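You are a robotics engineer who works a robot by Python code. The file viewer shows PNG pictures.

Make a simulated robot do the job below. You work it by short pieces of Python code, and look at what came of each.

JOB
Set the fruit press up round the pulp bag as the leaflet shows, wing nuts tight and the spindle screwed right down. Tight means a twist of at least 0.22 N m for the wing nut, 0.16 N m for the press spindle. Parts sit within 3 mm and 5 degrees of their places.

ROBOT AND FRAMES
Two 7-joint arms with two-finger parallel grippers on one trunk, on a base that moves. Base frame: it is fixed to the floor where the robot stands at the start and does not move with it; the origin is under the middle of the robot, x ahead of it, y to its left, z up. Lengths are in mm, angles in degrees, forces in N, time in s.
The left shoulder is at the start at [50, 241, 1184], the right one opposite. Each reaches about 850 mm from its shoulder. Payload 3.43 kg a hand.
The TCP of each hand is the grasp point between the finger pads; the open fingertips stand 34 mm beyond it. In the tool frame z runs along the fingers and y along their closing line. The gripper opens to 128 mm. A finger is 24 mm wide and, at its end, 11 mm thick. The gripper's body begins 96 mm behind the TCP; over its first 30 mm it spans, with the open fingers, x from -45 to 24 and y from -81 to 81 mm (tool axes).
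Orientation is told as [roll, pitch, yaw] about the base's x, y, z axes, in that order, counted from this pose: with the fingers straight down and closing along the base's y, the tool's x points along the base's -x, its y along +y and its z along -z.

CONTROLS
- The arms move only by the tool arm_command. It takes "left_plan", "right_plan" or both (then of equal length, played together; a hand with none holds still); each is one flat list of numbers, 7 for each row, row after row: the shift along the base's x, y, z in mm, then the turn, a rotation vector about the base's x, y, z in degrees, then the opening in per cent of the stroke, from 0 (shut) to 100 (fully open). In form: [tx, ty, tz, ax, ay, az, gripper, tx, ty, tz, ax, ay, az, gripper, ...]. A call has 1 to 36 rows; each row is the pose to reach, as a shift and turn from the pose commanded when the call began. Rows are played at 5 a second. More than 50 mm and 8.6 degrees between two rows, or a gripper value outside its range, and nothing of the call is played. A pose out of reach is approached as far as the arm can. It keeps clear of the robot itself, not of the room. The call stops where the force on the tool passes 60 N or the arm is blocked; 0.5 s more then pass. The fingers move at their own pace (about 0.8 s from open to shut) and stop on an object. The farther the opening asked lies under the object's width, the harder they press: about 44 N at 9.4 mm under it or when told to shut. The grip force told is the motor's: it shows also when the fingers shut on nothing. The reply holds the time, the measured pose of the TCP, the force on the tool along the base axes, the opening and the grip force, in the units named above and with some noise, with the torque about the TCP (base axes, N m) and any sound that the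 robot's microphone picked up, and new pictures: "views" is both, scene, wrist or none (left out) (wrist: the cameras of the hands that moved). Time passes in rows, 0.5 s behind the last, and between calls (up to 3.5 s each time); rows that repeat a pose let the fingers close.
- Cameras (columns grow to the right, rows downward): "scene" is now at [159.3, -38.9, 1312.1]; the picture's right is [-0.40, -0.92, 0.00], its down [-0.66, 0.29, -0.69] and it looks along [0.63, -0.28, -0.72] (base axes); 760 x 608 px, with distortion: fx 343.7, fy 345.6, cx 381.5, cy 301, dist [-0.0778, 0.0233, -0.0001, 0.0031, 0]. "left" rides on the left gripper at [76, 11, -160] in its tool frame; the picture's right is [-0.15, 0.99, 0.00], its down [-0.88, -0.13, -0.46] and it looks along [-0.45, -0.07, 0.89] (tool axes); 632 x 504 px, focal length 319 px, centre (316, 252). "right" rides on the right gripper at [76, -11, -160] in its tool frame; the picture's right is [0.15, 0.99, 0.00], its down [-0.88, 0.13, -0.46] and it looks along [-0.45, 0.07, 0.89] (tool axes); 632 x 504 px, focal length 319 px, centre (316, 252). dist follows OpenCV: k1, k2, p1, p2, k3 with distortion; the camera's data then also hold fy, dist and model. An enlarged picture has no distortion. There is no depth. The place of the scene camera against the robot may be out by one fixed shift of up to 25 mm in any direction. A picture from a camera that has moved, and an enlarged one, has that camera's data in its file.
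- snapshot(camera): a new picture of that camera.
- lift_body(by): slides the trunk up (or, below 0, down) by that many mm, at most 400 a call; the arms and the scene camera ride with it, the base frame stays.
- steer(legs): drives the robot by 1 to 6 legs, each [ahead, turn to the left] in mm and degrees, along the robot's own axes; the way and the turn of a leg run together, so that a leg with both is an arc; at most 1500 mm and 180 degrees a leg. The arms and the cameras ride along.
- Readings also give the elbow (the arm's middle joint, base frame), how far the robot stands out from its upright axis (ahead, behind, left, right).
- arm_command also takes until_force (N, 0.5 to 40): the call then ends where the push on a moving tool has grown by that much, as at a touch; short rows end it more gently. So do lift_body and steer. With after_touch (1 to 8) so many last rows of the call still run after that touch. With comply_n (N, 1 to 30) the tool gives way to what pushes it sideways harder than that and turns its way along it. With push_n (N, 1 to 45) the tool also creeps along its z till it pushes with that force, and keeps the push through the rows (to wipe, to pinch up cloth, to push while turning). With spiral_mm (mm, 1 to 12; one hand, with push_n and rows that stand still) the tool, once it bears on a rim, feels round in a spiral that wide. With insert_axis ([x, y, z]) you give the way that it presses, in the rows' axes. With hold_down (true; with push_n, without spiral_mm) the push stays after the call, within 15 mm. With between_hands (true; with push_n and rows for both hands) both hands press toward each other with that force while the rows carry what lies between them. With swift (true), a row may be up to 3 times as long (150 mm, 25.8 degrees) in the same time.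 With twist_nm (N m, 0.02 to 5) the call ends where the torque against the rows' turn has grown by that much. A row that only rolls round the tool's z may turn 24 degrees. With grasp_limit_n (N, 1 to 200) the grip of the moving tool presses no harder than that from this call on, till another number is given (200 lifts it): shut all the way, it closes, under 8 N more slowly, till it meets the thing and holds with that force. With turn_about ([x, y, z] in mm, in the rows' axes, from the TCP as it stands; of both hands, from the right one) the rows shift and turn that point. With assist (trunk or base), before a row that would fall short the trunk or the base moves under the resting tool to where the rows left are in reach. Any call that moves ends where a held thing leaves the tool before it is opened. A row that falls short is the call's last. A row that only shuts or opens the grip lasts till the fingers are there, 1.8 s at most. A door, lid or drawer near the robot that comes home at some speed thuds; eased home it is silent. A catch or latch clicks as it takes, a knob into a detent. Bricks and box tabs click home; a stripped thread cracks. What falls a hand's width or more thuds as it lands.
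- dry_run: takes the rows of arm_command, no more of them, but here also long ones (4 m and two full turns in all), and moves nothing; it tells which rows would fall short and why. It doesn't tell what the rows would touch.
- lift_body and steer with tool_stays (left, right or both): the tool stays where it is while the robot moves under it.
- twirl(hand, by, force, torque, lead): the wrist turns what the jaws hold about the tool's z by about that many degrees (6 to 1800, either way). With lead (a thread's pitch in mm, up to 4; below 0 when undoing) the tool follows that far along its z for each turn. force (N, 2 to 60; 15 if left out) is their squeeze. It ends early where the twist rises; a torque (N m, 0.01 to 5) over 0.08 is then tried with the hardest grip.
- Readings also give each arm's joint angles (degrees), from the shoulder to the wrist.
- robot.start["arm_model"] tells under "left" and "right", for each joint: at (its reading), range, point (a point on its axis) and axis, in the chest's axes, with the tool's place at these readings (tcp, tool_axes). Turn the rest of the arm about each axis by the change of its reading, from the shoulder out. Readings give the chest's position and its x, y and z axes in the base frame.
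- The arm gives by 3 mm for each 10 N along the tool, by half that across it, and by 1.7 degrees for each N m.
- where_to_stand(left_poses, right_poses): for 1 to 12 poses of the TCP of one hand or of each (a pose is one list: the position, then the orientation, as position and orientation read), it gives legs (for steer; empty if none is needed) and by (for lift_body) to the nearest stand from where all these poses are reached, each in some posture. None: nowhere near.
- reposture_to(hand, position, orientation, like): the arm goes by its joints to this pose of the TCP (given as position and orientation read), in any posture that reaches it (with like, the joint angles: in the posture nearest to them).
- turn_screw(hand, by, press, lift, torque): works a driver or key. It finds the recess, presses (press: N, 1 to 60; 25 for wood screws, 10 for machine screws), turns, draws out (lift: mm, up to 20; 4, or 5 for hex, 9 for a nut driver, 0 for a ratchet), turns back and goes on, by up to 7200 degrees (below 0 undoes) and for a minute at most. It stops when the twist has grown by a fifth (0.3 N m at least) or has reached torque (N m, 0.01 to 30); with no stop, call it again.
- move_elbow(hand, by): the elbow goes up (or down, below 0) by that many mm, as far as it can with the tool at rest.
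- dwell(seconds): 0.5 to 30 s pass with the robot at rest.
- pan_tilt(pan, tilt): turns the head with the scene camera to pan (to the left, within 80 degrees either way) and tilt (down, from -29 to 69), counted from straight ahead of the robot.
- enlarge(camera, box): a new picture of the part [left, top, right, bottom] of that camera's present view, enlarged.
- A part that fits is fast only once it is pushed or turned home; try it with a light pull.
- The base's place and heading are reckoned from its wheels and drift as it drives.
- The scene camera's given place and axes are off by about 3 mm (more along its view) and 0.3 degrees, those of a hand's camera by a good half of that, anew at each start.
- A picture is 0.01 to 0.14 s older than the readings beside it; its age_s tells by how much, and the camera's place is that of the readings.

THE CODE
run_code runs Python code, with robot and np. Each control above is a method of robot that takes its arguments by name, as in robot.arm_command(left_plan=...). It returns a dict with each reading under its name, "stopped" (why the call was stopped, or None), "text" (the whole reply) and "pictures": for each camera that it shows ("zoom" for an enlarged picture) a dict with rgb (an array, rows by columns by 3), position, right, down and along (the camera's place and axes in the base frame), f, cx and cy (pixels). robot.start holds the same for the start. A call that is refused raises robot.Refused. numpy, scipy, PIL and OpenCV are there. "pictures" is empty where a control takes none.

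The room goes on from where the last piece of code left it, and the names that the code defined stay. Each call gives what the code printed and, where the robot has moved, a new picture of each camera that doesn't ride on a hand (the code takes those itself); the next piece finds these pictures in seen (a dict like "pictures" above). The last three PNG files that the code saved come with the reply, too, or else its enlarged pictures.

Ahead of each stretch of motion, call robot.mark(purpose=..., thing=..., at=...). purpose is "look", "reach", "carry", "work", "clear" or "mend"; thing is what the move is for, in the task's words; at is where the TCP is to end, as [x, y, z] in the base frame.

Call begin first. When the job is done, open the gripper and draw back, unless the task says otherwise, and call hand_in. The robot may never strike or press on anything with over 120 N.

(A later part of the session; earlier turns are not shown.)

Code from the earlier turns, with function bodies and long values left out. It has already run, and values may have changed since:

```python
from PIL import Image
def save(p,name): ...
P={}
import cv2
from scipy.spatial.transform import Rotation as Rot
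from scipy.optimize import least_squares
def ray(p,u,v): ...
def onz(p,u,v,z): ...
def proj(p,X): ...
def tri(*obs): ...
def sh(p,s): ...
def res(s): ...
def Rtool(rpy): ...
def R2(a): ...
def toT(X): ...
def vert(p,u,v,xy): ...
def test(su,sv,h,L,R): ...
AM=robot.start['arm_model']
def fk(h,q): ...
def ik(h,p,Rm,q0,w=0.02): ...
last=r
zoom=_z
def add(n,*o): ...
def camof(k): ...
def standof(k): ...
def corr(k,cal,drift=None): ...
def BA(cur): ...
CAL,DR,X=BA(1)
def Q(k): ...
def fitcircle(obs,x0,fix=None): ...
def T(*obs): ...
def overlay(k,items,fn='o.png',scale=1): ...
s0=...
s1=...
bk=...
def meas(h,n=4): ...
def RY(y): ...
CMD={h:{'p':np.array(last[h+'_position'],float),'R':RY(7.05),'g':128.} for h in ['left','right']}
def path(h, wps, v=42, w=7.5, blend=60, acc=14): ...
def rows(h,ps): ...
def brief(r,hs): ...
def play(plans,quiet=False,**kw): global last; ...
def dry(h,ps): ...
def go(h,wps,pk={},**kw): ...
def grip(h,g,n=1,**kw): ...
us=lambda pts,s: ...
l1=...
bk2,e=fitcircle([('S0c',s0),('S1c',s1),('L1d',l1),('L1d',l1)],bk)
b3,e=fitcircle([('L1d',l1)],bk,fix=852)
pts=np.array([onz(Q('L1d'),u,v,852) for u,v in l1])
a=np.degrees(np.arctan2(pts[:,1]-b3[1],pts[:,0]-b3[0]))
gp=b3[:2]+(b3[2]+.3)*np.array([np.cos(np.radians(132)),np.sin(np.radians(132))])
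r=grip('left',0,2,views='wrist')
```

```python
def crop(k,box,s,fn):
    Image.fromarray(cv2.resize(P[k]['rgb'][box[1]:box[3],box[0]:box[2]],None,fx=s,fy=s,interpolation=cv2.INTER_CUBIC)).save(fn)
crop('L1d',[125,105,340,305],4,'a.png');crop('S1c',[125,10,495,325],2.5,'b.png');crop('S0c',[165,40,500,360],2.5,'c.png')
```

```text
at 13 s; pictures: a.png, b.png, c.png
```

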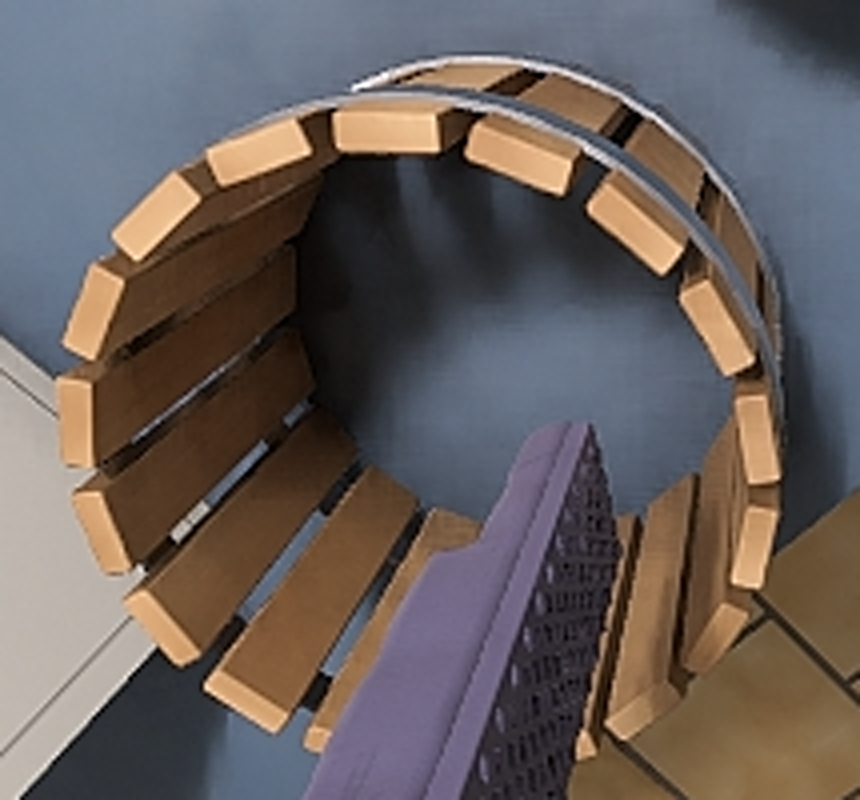

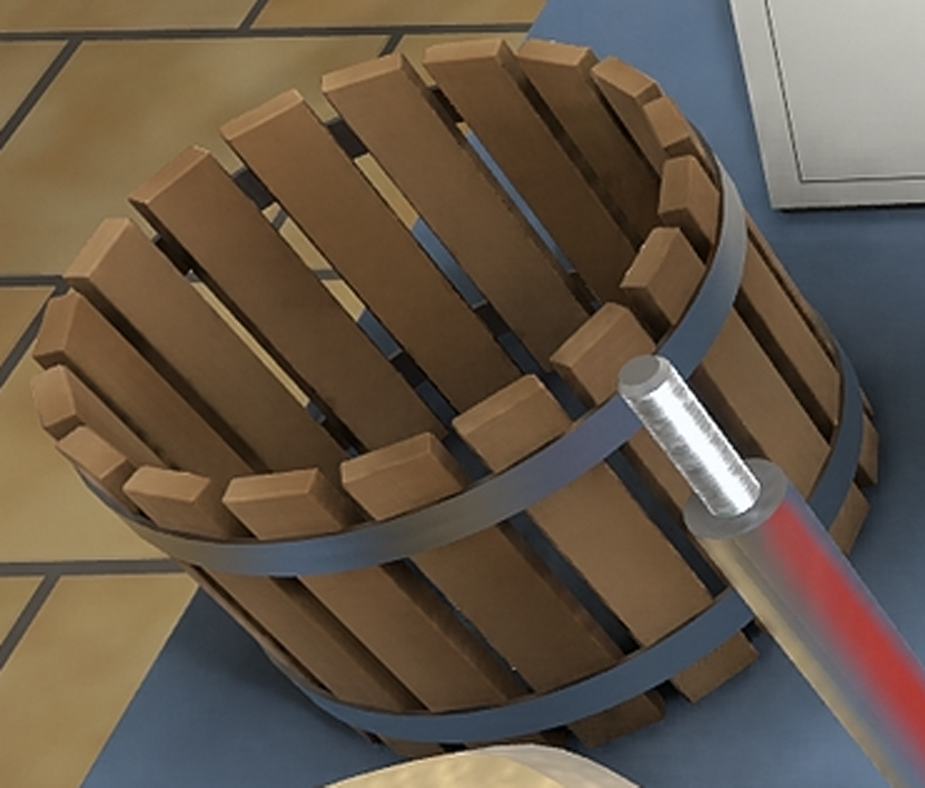

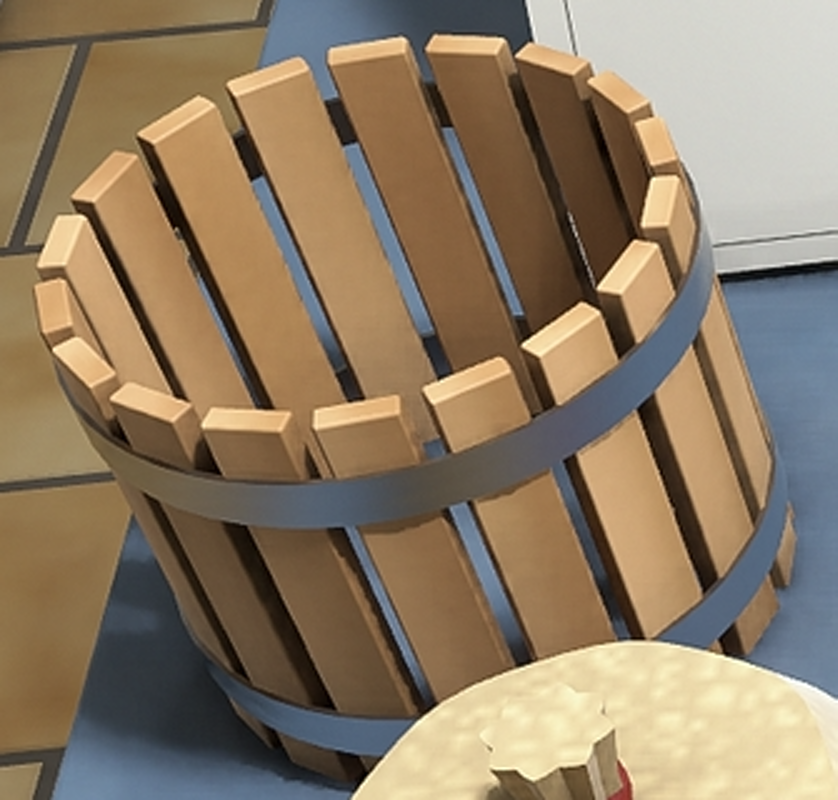

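```python
e1=[(411,89),(369,124),(322,184),(288,265),(267,355),(262,444),(273,514),(302,559),(341,571),(382,559),(430,513),(465,454),(495,380),(513,303),(517,231),(507,166),(485,116),(452,91)]
def frame_l(x):
    ax=np.array([np.cos(np.radians(x[3])),np.sin(np.radians(x[3])),0]);up=np.array([0,0,1.]);sd=np.cross(ax,up)
    return np.array(x[:3]),ax,up,sd
def ptl(x,r,a,s):
    c,ax,up,sd=frame_l(x);a=np.radians(a);return c+np.multiply.outer(s+0*a,ax)+r*(np.multiply.outer(np.cos(a),up)+np.multiply.outer(np.sin(a),sd))
qg,qh,ql=Q('S1g'),Q('S1h'),Q('L1g')
e2={0:(321,87),1:(321,87),2:(264,148),3:(217,235),4:(190,331),5:(189,423)};e2.pop(0)
def f(x):
    out=[]
    for i,uv in enumerate(e1): out+=list(proj(qg,ptl(x,x[5],np.array(x[4]+20*i),x[6]/2))-uv)
    for i,uv in e2.items(): out+=list(proj(qh,ptl(x,x[5]+3,np.array(x[4]+20*i),-x[6]/2))-uv)
    out.append((x[2]-807.5)*3)
    return out
rr=least_squares(f,[770,-120,807,-120,-20,61,110]);xl=rr.x;print(xl,np.abs(rr.fun).max())
aa=np.linspace(0,360,73)
its=[ptl(xl,65,aa,s) for s in [-41,-29,29,41]]+[ptl(xl,64,aa,s) for s in [-55,55]]
overlay('S1h',its,'a.png');overlay('L1g',its,'b.png')
overlay('S1c',[[787.3,23.5,797+s,65] for s in [-41,-29,29,41]]+[[787.3,23.5,797+s,64] for s in [-55,55]],'c.png',2)
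Image.open('c.png').crop((250,20,1000,660)).save('c.png')
```

```text
[ 781.38 -125.49  807.48 -119.22  -35.29   61.44  108.87] 4.524630700566149
at 13 s; pictures: a.png, b.png, c.png
```

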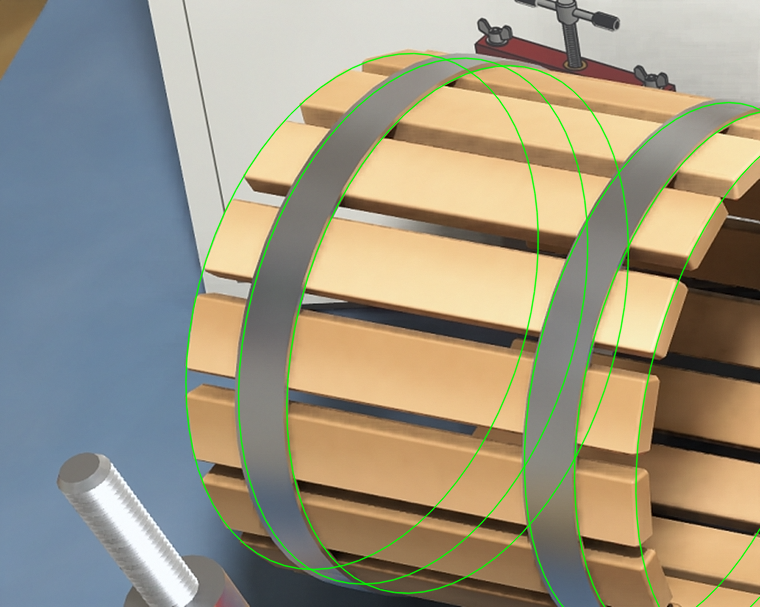

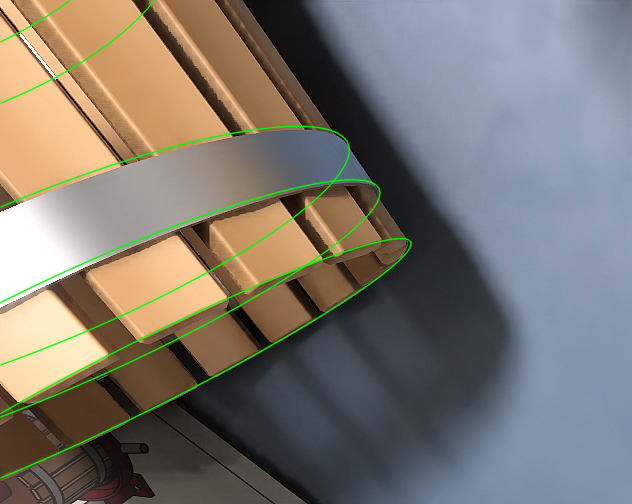

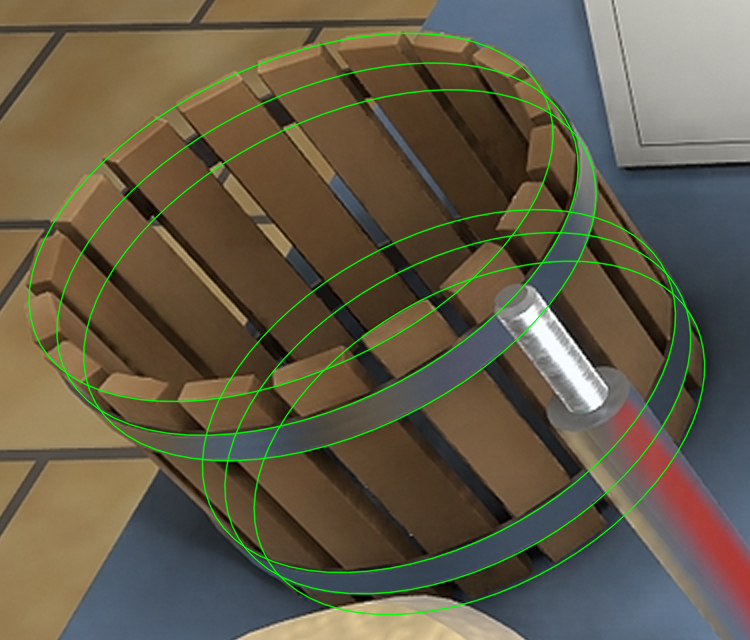

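```python
def unwrap(k,fn_pt,a0,a1):
    p=Q(k);A,S=np.meshgrid(np.arange(a0,a1,0.2),np.arange(58,-58,-.4))
    uv=proj(p,fn_pt(A.ravel(),S.ravel())).reshape(*A.shape,2).astype(np.float32)
    im=cv2.remap(p['rgb'],uv[...,0],uv[...,1],cv2.INTER_LINEAR).astype(float)
    g=im[...,2]/ (im[...,0]+1);g=cv2.GaussianBlur(g,(0,0),2)
    l=cv2.GaussianBlur(im[...,1],(0,0),1.5);l=l/np.median(l[80:210],0)
    return np.vstack([im,np.repeat(np.clip(128+(l-1)*900,0,255)[...,None],3,2)]).astype(np.uint8)
up=lambda r:(lambda a,s:np.stack([787.3+r*np.cos(np.radians(a)),23.5+r*np.sin(np.radians(a)),796.5+s],1))
Image.fromarray(np.hstack([unwrap('S0c',up(64),125,245),unwrap('S1c',up(64),150,270)])).save('a.png')
Image.fromarray(unwrap('S1f',lambda a,s:ptl(xl,64,a,s),-30,110)).save('b.png')
lf=[T(('scene0',231,139),('scene1',166,176)),T(('scene0',408,127),('scene1',380,170)),T(('scene0',414,250),('scene1',383,317))];print(lf)
PC=(X['rodL'][:2]+X['rodR'][:2])/2;dv=X['rodL']-X['rodR'];TH=np.degrees(np.arctan2(dv[1],dv[0]))-90;print(PC,TH)
toT=lambda p:R2(-TH)@(np.array(p[:2])-PC)
for p,_ in lf: print(toT(p),p[2])
print(toT(onz(Q('L1f'),170,265,741)))
```

```text
[(array([1037.8,  -45.8, 1007.5]), [0.7, 0.7]), (array([ 934.3, -457.2, 1001.9]), [0.6, 0.6]), (array([ 798.3, -422.3,  728.1]), [0.2, 0.2])]
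[ 606.4  -192.62] -14.830963555363297
[379.44 252.35] 1007.5
[ 384.7  -171.84] 1001.9
[ 244.29 -172.91] 728.1
[223.09 248.51]
at 13 s; pictures: a.png, b.png
```

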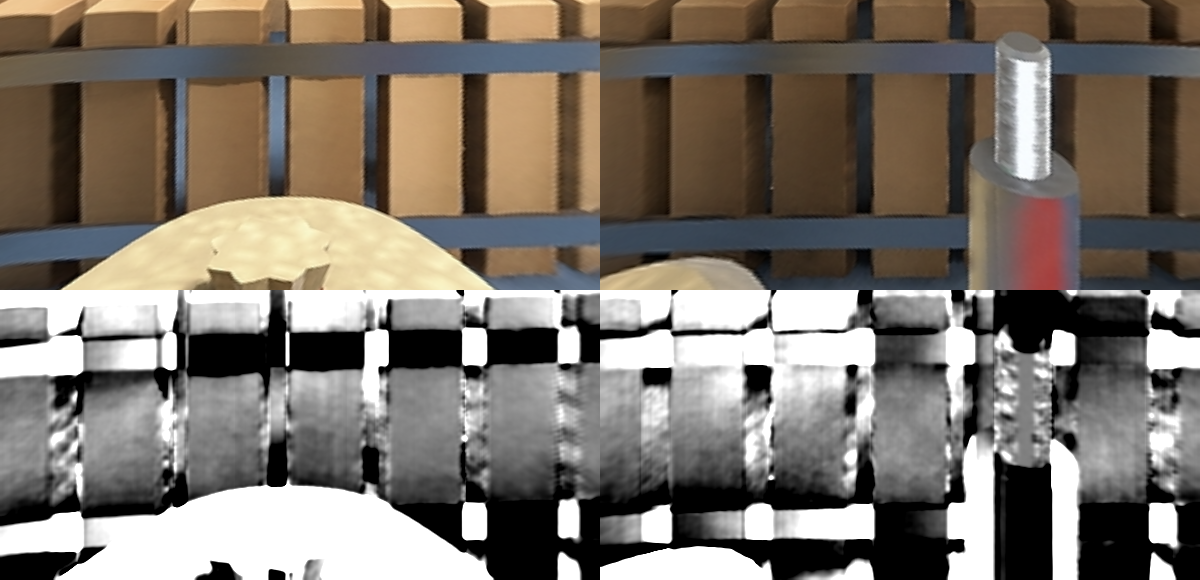

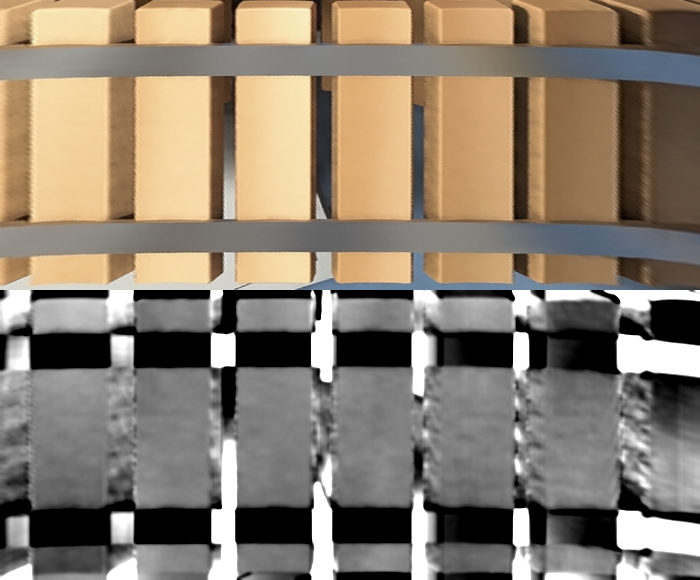

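```python
D1=np.array([784,-616.]);D2=np.array([517,-745.]);ZT=741.
D0=np.diag([-1,1,-1.])
def box(x,y,z,n=12):
    g=[np.linspace(a,b,max(2,int(abs(b-a)/n)+1)) for a,b in (x,y,z)];return np.array(np.meshgrid(*g)).reshape(3,-1).T
def gpts(h,w):
    s=1 if h=='left' else -1
    return {'fing':(np.vstack([box((-12,12),(sg*w/2,sg*(w/2+12)),(0,34)) for sg in (1,-1)]+[box((-14,14),(sg*w/2,sg*(w/2+22)),(-96,0)) for sg in (1,-1)]),0),
     'body':(box((-45,28),(-81,81),(-160,-96)),0),'cam':(np.array([[76,11*s,-165.],[50,8*s,-175]]),30),'wrist':(np.array([[0,0,z] for z in (-180,-210,-236.)]),50)}
def cyl(p,c,r,z1):
    dr=np.linalg.norm(p[:,:2]-c[:2],axis=1)-r;dz=p[:,2]-z1
    return np.where((dr<0)&(dz<0),np.maximum(dr,dz),np.hypot(np.maximum(dr,0),np.maximum(dz,0)))
def seg(p,a,b,r):
    a=np.array(a,float);b=np.array(b,float);t=np.clip((p-a)@(b-a)/((b-a)@(b-a)),0,1);return np.linalg.norm(p-a-t[:,None]*(b-a),axis=1)-r
def obst(p):
    uv=(p[:,:2]-PC)@R2(TH);vv=np.r_[R2(TH)@[0,1],0]
    lfd=-(uv[:,0]-225)*np.cos(np.radians(30))+(p[:,2]-ZT)*np.sin(np.radians(30));lfd=np.hypot(np.maximum(lfd,0),np.maximum(0,-175-uv[:,1]))
    return {'table':p[:,2]-ZT,'tray':cyl(p,PC,87,803),'rodL':cyl(p,X['rodL'],8,963),'rodR':cyl(p,X['rodR'],8,963),'spindle':np.minimum(seg(p,X['sp']-[0,0,10]-vv*55,X['sp']-[0,0,10]+vv*55,9),cyl(p,X['sp'],12,870)),'leaf':lfd,
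      'D1':np.minimum(cyl(p,D1,85,975),cyl(p,D1,30,1040)),'D2':np.minimum(cyl(p,D2,85,975),cyl(p,D2,30,1120)),'lock':cyl(p,np.array([585,-598.]),20,850)}
def clear(h,p,R_,w,elbow=None,skip=()):
    Rm=R_.as_matrix()@D0;parts={k:(p+v@Rm.T,r) for k,(v,r) in gpts(h,w).items()}
    if elbow is not None: parts['fore']=(np.linspace(p-236*Rm[:,2],elbow,10),50)
    out=[]
    for k,(v,r) in parts.items():
        for o,d in obst(v).items():
            if (k,o) not in skip and o not in skip: out.append((round(float(d.min()-r)),k,o))
    return sorted(out)[:3]
def chest(): return np.array(last['chest position']),np.array(last['chest axes']).T
def ikw(h,p,R_,q0):
    c,A=chest();q,e=ik(h,A.T@(p-c),A.T@R_.as_matrix()@D0,np.array(q0,float));return q,e,c+A@fk(h,q)[2][3]
def lygrasp(th,be,l=42,sg=1):
    c,d,upv,sd=frame_l(xl);t_,b=np.radians(th),np.radians(be)
    n=np.cos(t_)*upv+np.sin(t_)*sd;t=-np.sin(t_)*upv+np.cos(t_)*sd
    xt=t*np.cos(b)-d*np.sin(b);z=-(d*np.cos(b)+t*np.sin(b))
    c0=np.sign(b)*(12/np.cos(b)-l*abs(np.sin(b))-12*np.cos(b))/2
    p=c+55*d+60*n-c0*t+(l-34)*z
    xt=xt*sg;return p,Rot.from_matrix(np.stack([xt,np.cross(z,xt),z],1)@D0)
q0=last['right_joint angles']
for th in [-75.3,-55.3,-35.3,-15.3,24.7,44.7,64.7]:
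    for be in [15,25,35]:
        p,R_=lygrasp(th,be*(-np.sign(th)));z=(R_.as_matrix()@D0)[:,2];q,e,el=ikw('right',p,R_,q0)
        print(th,be,clear('right',p,R_,40,el)[:2],clear('right',p-52*z,R_,40)[:2],q.round(),round(e),el.round())
```

```text
-75.3 15 [(-26, 'fore', 'spindle'), (12, 'wrist', 'spindle')] [(-3, 'wrist', 'spindle'), (26, 'body', 'tray')] [ 26.   7. -20.  65.  83. -36.  91.] 0 [ 405. -494.  916.]
-75.3 25 [(4, 'fore', 'spindle'), (12, 'body', 'tray')] [(31, 'wrist', 'spindle'), (33, 'body', 'tray')] [ 25.   2. -15.  72.  55. -44. 112.] 0 [ 398. -470.  913.]
-75.3 35 [(23, 'body', 'tray'), (23, 'fing', 'leaf')] [(39, 'body', 'rodR'), (52, 'body', 'tray')] [ 27.  -0. -15.  75.  37. -53. 126.] 0 [ 405. -455.  918.]
-55.3 15 [(-17, 'fore', 'spindle'), (2, 'wrist', 'spindle')] [(-12, 'wrist', 'spindle'), (20, 'body', 'tray')] [ 21.   5. -18.  73.  74. -32.  79.] 0 [ 380. -486.  903.]
-55.3 25 [(9, 'body', 'tray'), (26, 'fore', 'spindle')] [(8, 'body', 'rodR'), (13, 'cam', 'rodR')] [ 56.  30. -87.  81. 163.  15.  47.] 0 [ 496. -589. 1030.]
-55.3 35 [(6, 'fore', 'rodR'), (6, 'wrist', 'rodR')] [(2, 'wrist', 'rodR'), (9, 'body', 'rodR')] [-65. 146.  33. 110. 163.  22.  94.] 147 [ 513. -614. 1281.]
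-35.3 15 [(1, 'fore', 'spindle'), (1, 'wrist', 'spindle')] [(-22, 'cam', 'rodR'), (-11, 'wrist', 'spindle')] [-65. 146.  28. 111. 128.  33. 105.] 161 [ 513. -616. 1280.]
-35.3 25 [(-9, 'fore', 'rodR'), (-9, 'wrist', 'rodR')] [(-27, 'cam', 'rodR'), (-9, 'wrist', 'rodR')] [-65. 146.  31. 113. 146.  32.  90.] 156 [ 513. -615. 1281.]
-35.3 35 [(-43, 'fore', 'rodR'), (-43, 'wrist', 'rodR')] [(-41, 'wrist', 'rodR'), (-7, 'body', 'rodR')] [ 45.  25. -75.  89. 163.  38.  15.] 0 [ 469. -567.  983.]
-15.3 15 [(-6, 'body', 'tray'), (-2, 'wrist', 'rodR')] [(-25, 'cam', 'rodR'), (-3, 'body', 'tray')] [ 25.  19. -47.  81. 104.   0.  31.] 0 [ 395. -553.  920.]
-15.3 25 [(-37, 'wrist', 'rodR'), (-35, 'fore', 'rodR')] [(-37, 'wrist', 'rodR'), (-5, 'body', 'rodR')] [ 25.  19. -52.  86. 136.  18.  -1.] 0 [ 394. -548.  919.]
-15.3 35 [(-35, 'wrist', 'rodR'), (-33, 'fore', 'rodR')] [(-35, 'wrist', 'rodR'), (-8, 'body', 'rodR')] [ 19.  10. -46.  88. 138.  28. -14.] 0 [ 367. -509.  899.]
24.7 15 [(-24, 'fore', 'spindle'), (8, 'wrist', 'spindle')] [(0, 'wrist', 'spindle'), (4, 'cam', 'spindle')] [ 25.   7. -21.  68.  97. -52. -20.] 0 [ 398. -495.  913.]
24.7 25 [(40, 'cam', 'tray'), (42, 'cam', 'rodR')] [(8, 'cam', 'spindle'), (46, 'wrist', 'spindle')] [-65. 146.  28. 104.  70.  32.  89.] 162 [ 513. -616. 1280.]
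24.7 35 [(39, 'body', 'leaf'), (54, 'fing', 'tray')] [(31, 'body', 'leaf'), (33, 'cam', 'spindle')] [-65. 146.  45. 107. 163.  -9.  -3.] 203 [ 514. -612. 1284.]
44.7 15 [(-16, 'fore', 'spindle'), (-3, 'cam', 'tray')] [(-11, 'wrist', 'spindle'), (7, 'body', 'rodR')] [ 22.   9. -26.  75.  90. -44. -30.] 0 [ 384. -507.  906.]
44.7 25 [(6, 'fore', 'spindle'), (26, 'cam', 'tray')] [(8, 'cam', 'spindle'), (31, 'body', 'rodR')] [ 29.  11. -29.  72.  88. -53. -24.] 0 [ 417. -512.  925.]
44.7 35 [(46, 'fing', 'tray'), (50, 'cam', 'rodR')] [(24, 'cam', 'spindle'), (50, 'fing', 'tray')] [-65. 146.  43. 109. 163.  -6. -20.] 168 [ 514. -612. 1284.]
64.7 15 [(-13, 'cam', 'tray'), (-6, 'fore', 'spindle')] [(-12, 'wrist', 'spindle'), (-7, 'body', 'rodR')] [ 19.  11. -31.  80.  83. -36. -42.] 0 [ 372. -517.  902.]
64.7 25 [(11, 'cam', 'tray'), (15, 'fore', 'spindle')] [(-2, 'body', 'rodR'), (15, 'cam', 'spindle')] [ 26.  14. -36.  81.  75. -43. -27.] 0 [ 404. -529.  920.]
64.7 35 [(30, 'cam', 'rodR'), (35, 'fing', 'tray')] [(4, 'body', 'rodR'), (22, 'cam', 'spindle')] [-65. 146.  34. 110.  74.  11.  50.] 147 [ 513. -614. 1281.]
at 13 s; pictures: none, as the robot has not moved
```

```python
def family(h,p,R_,seed):
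    c,A=chest();rg=np.array(AM[h]['range']);out=[];q=np.array(seed,float)
    for ez in range(900,1400,50):
        def f(q):
            a,b,pts=fk(h,q);return np.r_[c+A@a-p,300*Rot.from_matrix(A@b@(R_.as_matrix()@D0).T).as_rotvec(),0.05*(pts[3][2]+c[2]-ez)]
        r=least_squares(f,np.clip(q,rg[:,0]+1.1,rg[:,1]-1.1),bounds=(rg[:,0]+1,rg[:,1]-1));q=r.x
        if np.linalg.norm(r.fun)<1: out.append((q,c+A@fk(h,q)[2][3]))
    return out
for th,be in [(44.7,-30),(24.7,-30)]:
    p,R_=lygrasp(th,be);print(th,be,p,R_.as_euler('xyz',degrees=True),(R_.as_matrix()@D0).T)
    for q,el in family('right',p,R_,[29,11,-29,72,88,-53,-24]): print(q.round(),el.round(),clear('right',p,R_,40,el),clear('right',p-52*(R_.as_matrix()@D0)[:,2],R_,40)[:2])
p,R_=lygrasp(44.7,-30);z=(R_.as_matrix()@D0)[:,2]
ps=path('right',[(p-52*z+[0,0,150],R_,40),(p-52*z,R_,40),(p,R_,40)],blend=[60,10])
r=robot.dry_run(right_plan=rows('right',ps));print(r.keys(),r['text'],len(ps))
for a in ps: print(a[0].round(),clear('right',*a))
```

```text
44.7 -30 [ 724.04 -148.5   853.49] [ 63.67 -37.53   9.87] [[-0.78 -0.14 -0.61]
 [-0.61  0.34  0.71]
 [ 0.11  0.93 -0.35]]
[ 30. -22.  23.  69.  40. -89. -38.] [ 397. -354.  944.] [(16, 'fore', 'rodR'), (30, 'fore', 'spindle'), (39, 'cam', 'rodR')] [(12, 'cam', 'spindle'), (43, 'body', 'rodR')]
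24.7 -30 [ 739.81 -157.32  863.99] [ 77.05 -21.22   3.22] [[-0.93 -0.05 -0.36]
 [-0.36  0.2   0.91]
 [ 0.03  0.98 -0.21]]
[ 36. -12.  17.  53.  59. -87. -24.] [ 435. -401.  950.] [(10, 'fore', 'spindle'), (46, 'body', 'leaf'), (48, 'fore', 'rodR')] [(18, 'cam', 'spindle'), (42, 'body', 'leaf')]
dict_keys(['stopped', 'text', 'right hand would fall short', 'pictures']) right hand would fall short: row 10, 11, 12, 13, 14, 15, 16, 17 (row 10: joint 1, 5 at its end (1 is at the shoulder); short by 11.0 mm and 2.0 degrees; another posture of the arm reaches the last pose; with assist the robot looks for a place from which the rows are in reach) 17
[ 507. -530. 1062.] [(75, 'fing', 'D2'), (107, 'body', 'D2'), (167, 'wrist', 'D2')]
[ 519. -511. 1059.] [(91, 'fing', 'D2'), (115, 'body', 'D2'), (164, 'fing', 'rodR')]
[ 539. -479. 1055.] [(122, 'fing', 'D2'), (133, 'body', 'D2'), (135, 'fing', 'rodR')]
[ 561. -445. 1051.] [(109, 'fing', 'rodR'), (134, 'fing', 'spindle'), (145, 'fing', 'D1')]
[ 583. -410. 1047.] [(90, 'fing', 'rodR'), (122, 'fing', 'spindle'), (147, 'fing', 'D1')]
[ 605. -376. 1043.] [(73, 'fing', 'rodR'), (118, 'fing', 'spindle'), (157, 'body', 'D1')]
[ 627. -341. 1039.] [(68, 'fing', 'rodR'), (123, 'fing', 'spindle'), (153, 'body', 'D1')]
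[ 649. -306. 1035.] [(76, 'fing', 'rodR'), (145, 'fing', 'spindle'), (152, 'body', 'D1')]
[ 671. -272. 1031.] [(95, 'fing', 'rodR'), (132, 'body', 'rodR'), (139, 'fing', 'rodL')]
[ 692. -238. 1026.] [(112, 'cam', 'rodR'), (115, 'fing', 'rodR'), (116, 'fing', 'rodL')]
[ 708. -213. 1012.] [(83, 'cam', 'rodR'), (98, 'fing', 'rodL'), (110, 'body', 'rodR')]
[ 718. -198.  977.] [(64, 'cam', 'rodR'), (80, 'fing', 'rodL'), (91, 'cam', 'spindle')]
[ 718. -197.  935.] [(54, 'cam', 'spindle'), (62, 'cam', 'rodR'), (69, 'body', 'rodR')]
[ 718. -197.  893.] [(22, 'cam', 'spindle'), (46, 'body', 'rodR'), (62, 'cam', 'rodR')]
[ 720. -180.  865.] [(26, 'cam', 'spindle'), (43, 'body', 'rodR'), (48, 'fing', 'tray')]
[ 723. -158.  857.] [(41, 'cam', 'rodR'), (45, 'body', 'rodR'), (46, 'cam', 'spindle')]
[ 724. -148.  853.] [(39, 'cam', 'rodR'), (40, 'cam', 'tray'), (46, 'fing', 'tray')]
at 13 s; pictures: scene
```

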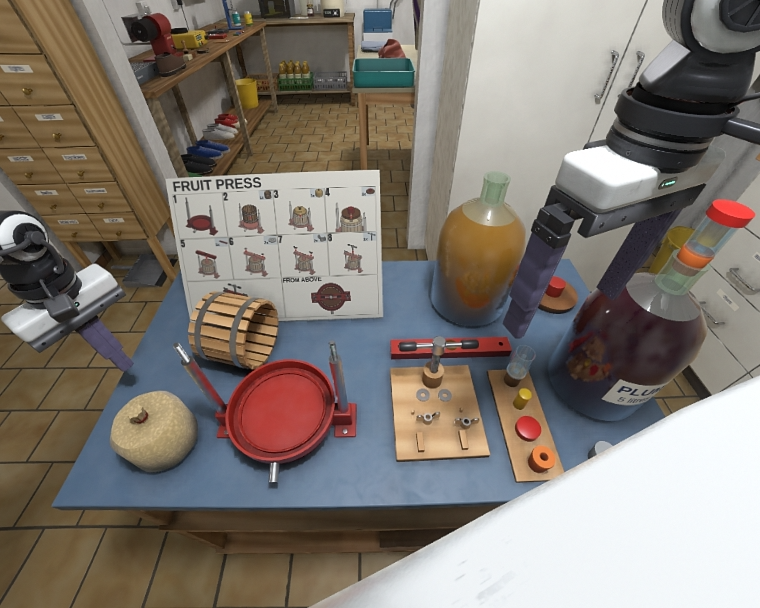

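```python
def rotm(a,t):
    K=np.array([[0,-a[2],a[1]],[a[2],0,-a[0]],[-a[1],a[0],0]]);return np.eye(3)+np.sin(t)*K+(1-np.cos(t))*K@K
AMn={h:dict(ax=[np.array(a)/np.linalg.norm(a) for a in AM[h]['axis']],pt=np.array(AM[h]['point']),at=np.array(AM[h]['at']),tcp=np.array(AM[h]['tcp']),ta=Rot.from_matrix(np.array(AM[h]['tool_axes']).T).as_matrix()) for h in AM}
def fk(h,q):
    m=AMn[h];Rm=np.eye(3);t=np.zeros(3);pts=[];axs=[]
    for i in range(7):
        a=m['ax'][i];p=m['pt'][i];pts.append(Rm@p+t);axs.append(Rm@a)
        Ri=rotm(a,np.radians(q[i]-m['at'][i]));t=Rm@(p-Ri@p)+t;Rm=Rm@Ri
    fk.axs=axs
    return Rm@m['tcp']+t,Rm@m['ta'],pts
wrap=lambda q:(np.array(q)+180)%360-180
def allik(h,p,R_,sws=range(0,181,15)):
    # swivel 0 = elbow up, 90 = outward, 180 = down
    c,A=chest();rg=np.array(AM[h]['range']);pc=A.T@(p-c);Rc=A.T@R_.as_matrix()@D0
    S=AMn[h]['pt'][1];W=pc-236*Rc[:,2];d=np.linalg.norm(W-S);l1,l2=310.6,300.7
    if d>l1+l2: return []
    e=(W-S)/d;a=(l1*l1-l2*l2+d*d)/(2*d);rr=np.sqrt(l1*l1-a*a);u=np.array([0,0,1.])-e[2]*e;u/=np.linalg.norm(u);o=np.cross(e,u)*(1 if h=='right' else -1)
    out=[];q=np.array([120,20,-120,70,60,60,0.])
    for sw in sws:
        E=S+a*e+rr*(np.cos(np.radians(sw))*u+np.sin(np.radians(sw))*o)
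        def f(q):
            t,b,pts=fk(h,q);return np.r_[t-pc,300*Rot.from_matrix(b@Rc.T).as_rotvec(),pts[3]-E]
        for tr in range(4):
            r=least_squares(f,q+(np.random.randn(7)*50 if tr else 0),method='lm')
            if np.linalg.norm(r.fun)<3: break
        else: continue
        q=wrap(r.x)
        if q[3]<0: q=wrap(q*[1,1,1,-1,1,1,1]+[0,0,180,0,180,0,0])
        for qs in (q,wrap([q[0]+180,180-q[1],q[2]+180,*q[3:]])):
            for qq in (qs,wrap([*qs[:4],qs[4]+180,-qs[5],qs[6]+180])):
                m=min((qq-rg[:,0]).min(),(rg[:,1]-qq).min())
                if m>0: out.append((sw,qq,c+A@E,m))
    return out
for th,be,sg in [(44.7,-30,1),(44.7,-30,-1),(24.7,-28,1),(24.7,-28,-1)]:
    p,R_=lygrasp(th,be,sg=sg);print(th,be,sg,clear('right',p-52*(R_.as_matrix()@D0)[:,2],R_,40)[:2])
    for sw,q,el,m in allik('right',p,R_,range(30,136,15)): print('  ',sw,q.round(),el.round(),round(m),clear('right',p,R_,40,el)[:2])
print('now');
for sw,q,el,m in allik('right',CMD['right']['p'],CMD['right']['R'],range(30,136,15)): print('  ',sw,q.round(),el.round(),round(m))
```

```text
44.7 -30 1 [(12, 'cam', 'spindle'), (43, 'body', 'rodR')]
   45 [  87.   16. -141.   69.   58.   37.   84.] [ 557. -518. 1156.] 6 [(39, 'cam', 'rodR'), (40, 'cam', 'tray')]
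   45 [  87.   16. -141.   69. -122.  -37.  -96.] [ 557. -518. 1156.] 6 [(39, 'cam', 'rodR'), (40, 'cam', 'tray')]
   60 [  81.   22. -126.   69.   37.   31.   95.] [ 548. -546. 1127.] 21 [(39, 'cam', 'rodR'), (40, 'cam', 'tray')]
   60 [  81.   22. -126.   69. -143.  -31.  -85.] [ 548. -546. 1127.] 21 [(39, 'cam', 'rodR'), (40, 'cam', 'tray')]
   75 [  73.   26. -110.   69.   10.   27.  111.] [ 534. -565. 1094.] 37 [(39, 'cam', 'rodR'), (40, 'cam', 'tray')]
   90 [ 64.  28. -94.  69. -19.  28. 129.] [ 517. -575. 1058.] 43 [(39, 'cam', 'rodR'), (40, 'cam', 'tray')]
   90 [ 64.  28. -94.  69. 161. -28. -51.] [ 517. -575. 1058.] 3 [(39, 'cam', 'rodR'), (40, 'cam', 'tray')]
   105 [ 54.  27. -77.  69. -44.  33. 144.] [ 497. -575. 1022.] 28 [(39, 'cam', 'rodR'), (40, 'cam', 'tray')]
   105 [ 54.  27. -77.  69. 136. -33. -36.] [ 497. -575. 1022.] 28 [(39, 'cam', 'rodR'), (40, 'cam', 'tray')]
   120 [ 46.  24. -61.  69. -63.  39. 153.] [ 476. -564.  989.] 19 [(35, 'fore', 'spindle'), (39, 'cam', 'rodR')]
   120 [ 46.  24. -61.  69. 117. -39. -27.] [ 476. -564.  989.] 47 [(35, 'fore', 'spindle'), (39, 'cam', 'rodR')]
   135 [ 38.  19. -46.  69. -78.  48. 157.] [ 455. -544.  961.] 15 [(26, 'fore', 'spindle'), (39, 'cam', 'rodR')]
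   135 [ 38.  19. -46.  69. 102. -48. -23.] [ 455. -544.  961.] 42 [(26, 'fore', 'spindle'), (39, 'cam', 'rodR')]
44.7 -30 -1 [(31, 'body', 'rodR'), (48, 'fing', 'tray')]
   45 [  87.   16. -141.   69.   58.   37.  -96.] [ 557. -518. 1156.] 6 [(35, 'body', 'rodR'), (41, 'body', 'tray')]
   45 [  87.   16. -141.   69. -122.  -37.   84.] [ 557. -518. 1156.] 6 [(35, 'body', 'rodR'), (41, 'body', 'tray')]
   60 [  81.   22. -126.   69.   37.   31.  -85.] [ 548. -546. 1127.] 21 [(35, 'body', 'rodR'), (41, 'body', 'tray')]
   60 [  81.   22. -126.   69. -143.  -31.   95.] [ 548. -546. 1127.] 21 [(35, 'body', 'rodR'), (41, 'body', 'tray')]
   75 [  73.   26. -110.   69.   10.   27.  -69.] [ 534. -565. 1094.] 37 [(35, 'body', 'rodR'), (41, 'body', 'tray')]
   90 [ 64.  28. -94.  69. -19.  28. -51.] [ 517. -575. 1058.] 51 [(35, 'body', 'rodR'), (41, 'body', 'tray')]
   90 [ 64.  28. -94.  69. 161. -28. 129.] [ 517. -575. 1058.] 3 [(35, 'body', 'rodR'), (41, 'body', 'tray')]
   105 [ 54.  27. -77.  69. -44.  33. -36.] [ 497. -575. 1022.] 50 [(35, 'body', 'rodR'), (41, 'body', 'tray')]
   105 [ 54.  27. -77.  69. 136. -33. 144.] [ 497. -575. 1022.] 28 [(35, 'body', 'rodR'), (41, 'body', 'tray')]
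   120 [ 46.  24. -61.  69. -63.  39. -27.] [ 476. -564.  989.] 47 [(35, 'body', 'rodR'), (35, 'fore', 'spindle')]
   120 [ 46.  24. -61.  69. 117. -39. 153.] [ 476. -564.  989.] 19 [(35, 'body', 'rodR'), (35, 'fore', 'spindle')]
   135 [ 38.  19. -46.  69. -78.  48. -23.] [ 455. -544.  961.] 42 [(26, 'fore', 'spindle'), (35, 'body', 'rodR')]
   135 [ 38.  19. -46.  69. 102. -48. 157.] [ 455. -544.  961.] 15 [(26, 'fore', 'spindle'), (35, 'body', 'rodR')]
24.7 -28 1 [(13, 'cam', 'spindle'), (46, 'body', 'leaf')]
   45 [  81.   15. -139.   56.   53.   53.  107.] [ 552. -512. 1122.] 8 [(48, 'cam', 'tray'), (50, 'body', 'leaf')]
   45 [  81.   15. -139.   56. -127.  -53.  -73.] [ 552. -512. 1122.] 8 [(48, 'cam', 'tray'), (50, 'body', 'leaf')]
   60 [  75.   20. -124.   56.   36.   48.  113.] [ 543. -534. 1099.] 23 [(48, 'cam', 'tray'), (50, 'body', 'leaf')]
   60 [  75.   20. -124.   56. -144.  -48.  -67.] [ 543. -534. 1099.] 20 [(48, 'cam', 'tray'), (50, 'body', 'leaf')]
   75 [  69.   23. -108.   56.   16.   44.  122.] [ 531. -549. 1073.] 39 [(48, 'cam', 'tray'), (50, 'body', 'leaf')]
   75 [  69.   23. -108.   56. -164.  -44.  -58.] [ 531. -549. 1073.] 0 [(48, 'cam', 'tray'), (50, 'body', 'leaf')]
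   90 [ 61.  24. -92.  56.  -4.  44. 132.] [ 516. -556. 1045.] 40 [(43, 'fore', 'spindle'), (48, 'cam', 'tray')]
   105 [ 54.  23. -76.  56. -24.  45. 142.] [ 500. -555. 1017.] 30 [(33, 'fore', 'spindle'), (48, 'cam', 'tray')]
   105 [ 54.  23. -76.  56. 156. -45. -38.] [ 500. -555. 1017.] 8 [(33, 'fore', 'spindle'), (48, 'cam', 'tray')]
   120 [ 47.  21. -60.  56. -43.  49. 150.] [ 483. -546.  991.] 22 [(24, 'fore', 'spindle'), (48, 'cam', 'tray')]
   120 [ 47.  21. -60.  56. 137. -49. -30.] [ 483. -546.  991.] 27 [(24, 'fore', 'spindle'), (48, 'cam', 'tray')]
   135 [ 41.  16. -45.  56. -60.  55. 156.] [ 467. -529.  968.] 16 [(16, 'fore', 'spindle'), (48, 'cam', 'tray')]
   135 [ 41.  16. -45.  56. 120. -55. -24.] [ 467. -529.  968.] 39 [(16, 'fore', 'spindle'), (48, 'cam', 'tray')]
24.7 -28 -1 [(52, 'wrist', 'D1'), (55, 'fing', 'tray')]
   45 [  81.   15. -139.   56.   53.   53.  -73.] [ 552. -512. 1122.] 8 [(43, 'body', 'tray'), (52, 'body', 'table')]
   45 [  81.   15. -139.   56. -127.  -53.  107.] [ 552. -512. 1122.] 8 [(43, 'body', 'tray'), (52, 'body', 'table')]
   60 [  75.   20. -124.   56.   36.   48.  -67.] [ 543. -534. 1099.] 23 [(43, 'body', 'tray'), (52, 'body', 'table')]
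   60 [  75.   20. -124.   56. -144.  -48.  113.] [ 543. -534. 1099.] 20 [(43, 'body', 'tray'), (52, 'body', 'table')]
   75 [  69.   23. -108.   56.   16.   44.  -58.] [ 531. -549. 1073.] 39 [(43, 'body', 'tray'), (50, 'fore', 'spindle')]
   75 [  69.   23. -108.   56. -164.  -44.  122.] [ 531. -549. 1073.] 0 [(43, 'body', 'tray'), (50, 'fore', 'spindle')]
   90 [ 61.  24. -92.  56.  -4.  44. -48.] [ 516. -556. 1045.] 47 [(43, 'body', 'tray'), (43, 'fore', 'spindle')]
   105 [ 54.  23. -76.  56. -24.  45. -38.] [ 500. -555. 1017.] 46 [(33, 'fore', 'spindle'), (43, 'body', 'tray')]
   105 [ 54.  23. -76.  56. 156. -45. 142.] [ 500. -555. 1017.] 8 [(33, 'fore', 'spindle'), (43, 'body', 'tray')]
   120 [ 47.  21. -60.  56. -43.  49. -30.] [ 483. -546.  991.] 44 [(24, 'fore', 'spindle'), (43, 'body', 'tray')]
   120 [ 47.  21. -60.  56. 137. -49. 150.] [ 483. -546.  991.] 22 [(24, 'fore', 'spindle'), (43, 'body', 'tray')]
   135 [ 41.  16. -45.  56. -60.  55. -24.] [ 467. -529.  968.] 39 [(16, 'fore', 'spindle'), (43, 'body', 'tray')]
   135 [ 41.  16. -45.  56. 120. -55. 156.] [ 467. -529.  968.] 16 [(16, 'fore', 'spindle'), (43, 'body', 'tray')]
now
   45 [   6.  140.   -2.  132.  -47.   63. -152.] [ 268. -682. 1422.] 7
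   45 [  6. 140.  -2. 132. 133. -63.  28.] [ 268. -682. 1422.] 7
   60 [   6.  126.    4.  132.  -56.   74. -143.] [ 281. -729. 1370.] 12
   60 [  6. 126.   4. 132. 124. -74.  37.] [ 281. -729. 1370.] 12
   75 [   1.  113.   15.  132.  -63.   86. -136.] [ 300. -761. 1310.] 12
   75 [  1. 113.  15. 132. 117. -86.  44.] [ 300. -761. 1310.] 12
   90 [ 158.   79. -137.  132.  -68.   99. -130.] [ 326. -777. 1246.] 10
   90 [ 158.   79. -137.  132.  112.  -99.   50.] [ 326. -777. 1246.] 10
   90 [ -22.  101.   43.  132.  -68.   99. -130.] [ 326. -777. 1246.] 12
   90 [-22. 101.  43. 132. 112. -99.  50.] [ 326. -777. 1246.] 12
   105 [  76.   80.  -49.  133.  -72.  112. -125.] [ 355. -774. 1182.] 3
   105 [  76.   80.  -49.  133.  108. -112.   55.] [ 355. -774. 1182.] 3
at 13 s; pictures: none, as the robot has not moved
```

```python
def fkw(h,q):
    c,A=chest();t,b,pts=fk(h,q);return c+A@t,Rot.from_matrix(A@b@D0),c+A@pts[3]
def simjoint(h,qa,qb,w=128,pr=True):
    pa=fkw(h,qa)[0];pb=fkw(h,qb)[0];dev=0;low=1e9;cl=1e9
    for s in np.linspace(0,1,13):
        p,R_,el=fkw(h,np.array(qa)*(1-s)+np.array(qb)*s);d=seg(p[None],pa,pb,0)[0];c_=clear(h,p,R_,w,el);dev=max(dev,d);low=min(low,p[2]-min(pa[2],pb[2]));cl=min(cl,c_[0][0])
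        if pr: print(round(s,2),p.round(),round(d),el.round(),c_[:2])
    return round(dev),round(low),cl
def simrows(h,ps,q,pr=2,skip=(),extra=None):
    for i,(p,R_,g) in enumerate(ps):
        q,e,el=ikw(h,p,R_,q)
        if i%pr==0 or i==len(ps)-1: print(i,p.round(),q.round(),round(e),el.round(),clear(h,p,R_,g,el,skip)[:2],extra(p,R_) if extra else '')
    return q
for sg,like in [(-1,[81,22,-126,69,37,31,-85]),(1,[81,22,-126,69,37,31,95])]:
    pg,Rg=lygrasp(44.7,-30,sg=sg);zg=(Rg.as_matrix()@D0)[:,2]
    for dz in [110,170,230]:
        ph=pg-52*zg+[0,0,dz]
        for sw,q,el,m in allik('right',ph,Rg,[60,75,90,105]):
            print(sg,dz,sw,q.round(),simjoint('right',last['right_joint angles'],q,pr=False))
```

```text
-1 110 60 [ 100.   35. -128.   89.   27.   28.  -70.] (181, 0, -9)
-1 110 60 [ 100.   35. -128.   89. -153.  -28.  110.] (352, 0, -9)
-1 110 75 [  89.   40. -110.   89.   -4.   25.  -47.] (237, 0, -25)
-1 110 90 [ 75.  42. -90.  89. -35.  29. -25.] (280, 0, -9)
-1 110 90 [ 75.  42. -90.  89. 145. -29. 155.] (33, 0, -9)
-1 110 105 [ 62.  41. -71.  89. -57.  37. -11.] (306, 0, -11)
-1 110 105 [ 62.  41. -71.  89. 123. -37. 169.] (59, 0, -11)
-1 170 60 [ 109.   37. -129.   92.   23.   27.  -60.] (184, -6, -6)
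-1 170 60 [ 109.   37. -129.   92. -157.  -27.  120.] (357, 0, -6)
-1 170 75 [  97.   42. -111.   92.   -9.   26.  -35.] (239, 0, -9)
-1 170 90 [ 82.  44. -90.  92. -38.  31. -14.] (281, 0, -8)
-1 170 90 [ 82.  44. -90.  92. 142. -31. 166.] (30, 0, -8)
-1 170 105 [ 68.  42. -70.  92. -59.  39.  -2.] (305, 0, -8)
-1 230 60 [ 117.   37. -129.   93.   18.   29.  -49.] (191, -9, 1)
-1 230 60 [ 117.   37. -129.   93. -162.  -29.  131.] (366, 0, 1)
-1 230 60 [-63. 143.  51.  93.  18.  29. -49.] (205, 0, 53)
-1 230 60 [ -63.  143.   51.   93. -162.  -29.  131.] (388, 0, 69)
-1 230 75 [ 105.   43. -111.   93.  -13.   28.  -25.] (244, -3, -2)
-1 230 90 [ 90.  44. -90.  94. -40.  33.  -6.] (283, 0, -7)
-1 230 105 [ 75.  43. -69.  94. -59.  42.   6.] (306, 0, -7)
1 110 60 [ 100.   35. -128.   89.   27.   28.  110.] (181, 0, -9)
1 110 60 [ 100.   35. -128.   89. -153.  -28.  -70.] (352, 0, -9)
1 110 75 [  89.   40. -110.   89.   -4.   25.  133.] (237, 0, -21)
1 110 90 [ 75.  42. -90.  89. -35.  29. 155.] (280, 0, -25)
1 110 90 [ 75.  42. -90.  89. 145. -29. -25.] (33, 0, -9)
1 110 105 [ 62.  41. -71.  89. -57.  37. 169.] (306, 0, -11)
1 110 105 [ 62.  41. -71.  89. 123. -37. -11.] (59, 0, -11)
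1 170 60 [ 109.   37. -129.   92.   23.   27.  120.] (184, -6, -6)
1 170 60 [ 109.   37. -129.   92. -157.  -27.  -60.] (357, 0, -6)
1 170 75 [  97.   42. -111.   92.   -9.   26.  145.] (239, 0, -7)
1 170 90 [ 82.  44. -90.  92. -38.  31. 166.] (281, 0, -8)
1 170 90 [ 82.  44. -90.  92. 142. -31. -14.] (30, 0, -8)
1 170 105 [ 68.  42. -70.  92. 121. -39.  -2.] (58, 0, -8)
1 230 60 [ 117.   37. -129.   93.   18.   29.  131.] (191, -9, 1)
1 230 60 [ 117.   37. -129.   93. -162.  -29.  -49.] (366, 0, 1)
1 230 60 [-63. 143.  51.  93.  18.  29. 131.] (205, 0, 47)
1 230 60 [ -63.  143.   51.   93. -162.  -29.  -49.] (388, 0, 71)
1 230 75 [ 105.   43. -111.   93.  -13.   28.  155.] (244, -3, -2)
1 230 90 [ 90.  44. -90.  94. 140. -33.  -6.] (31, -4, -7)
1 230 105 [ 75.  43. -69.  94. 121. -42.   6.] (59, -4, -7)
at 13 s; pictures: none, as the robot has not moved
```

```python
print('D2',fitcircle([('scene0',[(553,283),(570,296),(595,302),(615,297)]),('right0',[(20,196),(60,205),(88,232),(96,252)]),('scene1',[(549,375),(565,405),(600,419)]),('right1',[(227,122),(215,82),(218,158)])],[515,-745,746,85],fix=744))
print('D1',fitcircle([('scene0',[(448,230),(455,242),(478,249),(497,245)]),('scene1',[(431,300),(440,318),(470,327),(495,321)]),('right1',[(230,251),(280,295),(265,264)]),('left1',[(105,196),(157,240)])],[780,-616,746,85],fix=744))
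print('neck',T(('scene1',679,276),('right1',20,152)),'D1top',T(('scene1',496,177),('scene0',503,123)))
def elb_clear(el): return round(float(min(cyl(el[None],D2,22,1115)[0],cyl(el[None],D2,85,975)[0])-68))
def simj(qa,qb):
    pa=fkw('right',qa)[0];pb=fkw('right',qb)[0];dev=0;low=1e9;cl=1e9;ec=1e9
    for s in np.linspace(0,1,15):
        p,R_,el=fkw('right',np.array(qa)*(1-s)+np.array(qb)*s);dev=max(dev,seg(p[None],pa,pb,0)[0]);low=min(low,p[2]-min(pa[2],pb[2]));cl=min(cl,clear('right',p,R_,60,el)[0][0]);ec=min(ec,elb_clear(el))
    return round(dev),round(low),cl,ec
starts={'now':np.array(last['right_joint angles'])}
for nm,pp,o in [('a',[540,-470,1150],[20,-10,7]),('b',[560,-440,1230],[35,-20,7])]:
    q=np.array(last['right_joint angles'])
    for p,R_,g in path('right',[(pp,o,40)]): q,e,el=ikw('right',p,R_,q)
    starts[nm]=q;print(nm,q.round(),e,el)
for sg in [1,-1]:
    pg,Rg=lygrasp(44.7,-32,sg=sg);zg=(Rg.as_matrix()@D0)[:,2]
    for off in [[0,0,250],[0,0,330],[-50,-30,330]]:
        ph=pg-50*zg+off
        for sw,q,el,m in allik('right',ph,Rg,[55,70,85]):
            if q[0]>0 and q[4]>-100: print(sg,off,sw,q.round(),[simj(qa,q) for qa in starts.values()])
```

```text
D2 (array([ 514.5, -744.6,   79.7]), 7.42)
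D1 (array([ 780.8, -612. ,   81.3]), 7.89)
neck (array([ 501.4, -714.3, 1033.8]), [0.4, 0.4]) D1top (array([ 781.4, -616.4, 1038.2]), [0.6, 0.6])
a [ -3. 110.  31. 123. 131. -81.  40.] 0.0002666656505483369 [ 307.42 -764.54 1299.71]
b [ -2. 109.  37. 115. 140. -75.  33.] 0.00030142274862369263 [ 304.46 -767.11 1294.69]
1 [0, 0, 250] 55 [ 122.   34. -133.   91.   21.   34.  133.] [(188, -7, 0, -3), (229, 0, 0, -1), (253, 0, -1, -2)]
1 [0, 0, 250] 70 [ 111.   40. -116.   91.   -6.   32.  153.] [(238, -2, 0, -4), (272, 0, 0, -2), (288, 0, 0, -3)]
1 [0, 0, 250] 85 [ 98.  43. -97.  91. -32.  36. 171.] [(278, 0, -5, -11), (306, 0, -5, -10), (313, 0, -5, -10)]
1 [0, 0, 250] 85 [ 98.  43. -97.  91. 148. -36.  -9.] [(23, -2, -5, -11), (69, 0, -5, -10), (94, 0, -5, -10)]
1 [0, 0, 330] 55 [ 130.   33. -133.   88.   17.   39.  146.] [(206, -1, 8, 4), (245, 0, 9, 6), (266, 0, 10, 7)]
1 [0, 0, 330] 70 [ 120.   39. -115.   88.   -8.   38.  163.] [(249, 0, 8, 7), (284, 0, 10, 8), (297, 0, 11, 9)]
1 [0, 0, 330] 85 [107.  41. -96.  88. 150. -41.  -2.] [(29, 0, 4, -2), (71, 0, 6, -1), (93, 0, 7, -1)]
1 [-50, -30, 330] 55 [ 140.   40. -139.  102.   19.   35.  142.] [(183, -2, 26, 26), (216, 0, 29, 28), (231, 0, 31, 28)]
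1 [-50, -30, 330] 70 [ 128.   47. -121.  102.   -7.   34.  163.] [(229, 0, 31, 30), (259, 0, 34, 32), (264, 0, 35, 32)]
1 [-50, -30, 330] 85 [111.  51. -99. 102. 148. -38.   2.] [(19, 0, 26, 22), (52, 0, 28, 23), (67, 0, 28, 23)]
-1 [0, 0, 250] 55 [ 122.   34. -133.   91.   21.   34.  -47.] [(188, -7, 0, -3), (229, 0, 0, -1), (253, 0, -1, -2)]
-1 [0, 0, 250] 70 [ 111.   40. -116.   91.   -6.   32.  -27.] [(238, -2, 0, -4), (272, 0, 0, -2), (288, 0, 0, -3)]
-1 [0, 0, 250] 85 [ 98.  43. -97.  91. -32.  36.  -9.] [(278, 0, -5, -11), (306, 0, -5, -10), (313, 0, -5, -10)]
-1 [0, 0, 250] 85 [ 98.  43. -97.  91. 148. -36. 171.] [(23, -2, -5, -11), (69, 0, -5, -10), (94, 0, -5, -10)]
-1 [0, 0, 330] 55 [ 130.   33. -133.   88.   17.   39.  -34.] [(206, -1, 8, 4), (245, 0, 9, 6), (266, 0, 10, 7)]
-1 [0, 0, 330] 70 [ 120.   39. -115.   88.   -8.   38.  -17.] [(249, 0, 8, 7), (284, 0, 10, 8), (297, 0, 11, 9)]
-1 [0, 0, 330] 85 [107.  41. -96.  88. -30.  41.  -2.] [(285, 0, 4, -2), (317, 0, 6, -1), (321, 0, 7, -1)]
-1 [-50, -30, 330] 55 [ 140.   40. -139.  102.   19.   35.  -38.] [(183, -2, 26, 26), (216, 0, 29, 28), (231, 0, 31, 28)]
-1 [-50, -30, 330] 70 [ 128.   47. -121.  102.   -7.   34.  -17.] [(229, 0, 31, 30), (259, 0, 34, 32), (264, 0, 35, 32)]
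-1 [-50, -30, 330] 85 [111.  51. -99. 102. -32.  38.   2.] [(266, 0, 26, 22), (293, 0, 28, 23), (287, 0, 28, 23)]
at 13 s; pictures: none, as the robot has not moved
```

```python
zoom('scene',[530,180,760,430],'S1D');zoom('right',[0,10,250,240],'R1D')
its=[[*D2,z,r_] for z,r_ in [(745,83),(900,83),(1036,20),(1113,17)]]
overlay('S1D',its,'a.png');overlay('R1D',its[:3],'b.png')
```

```text
at 13 s; pictures: R1D.png, a.png, b.png
```

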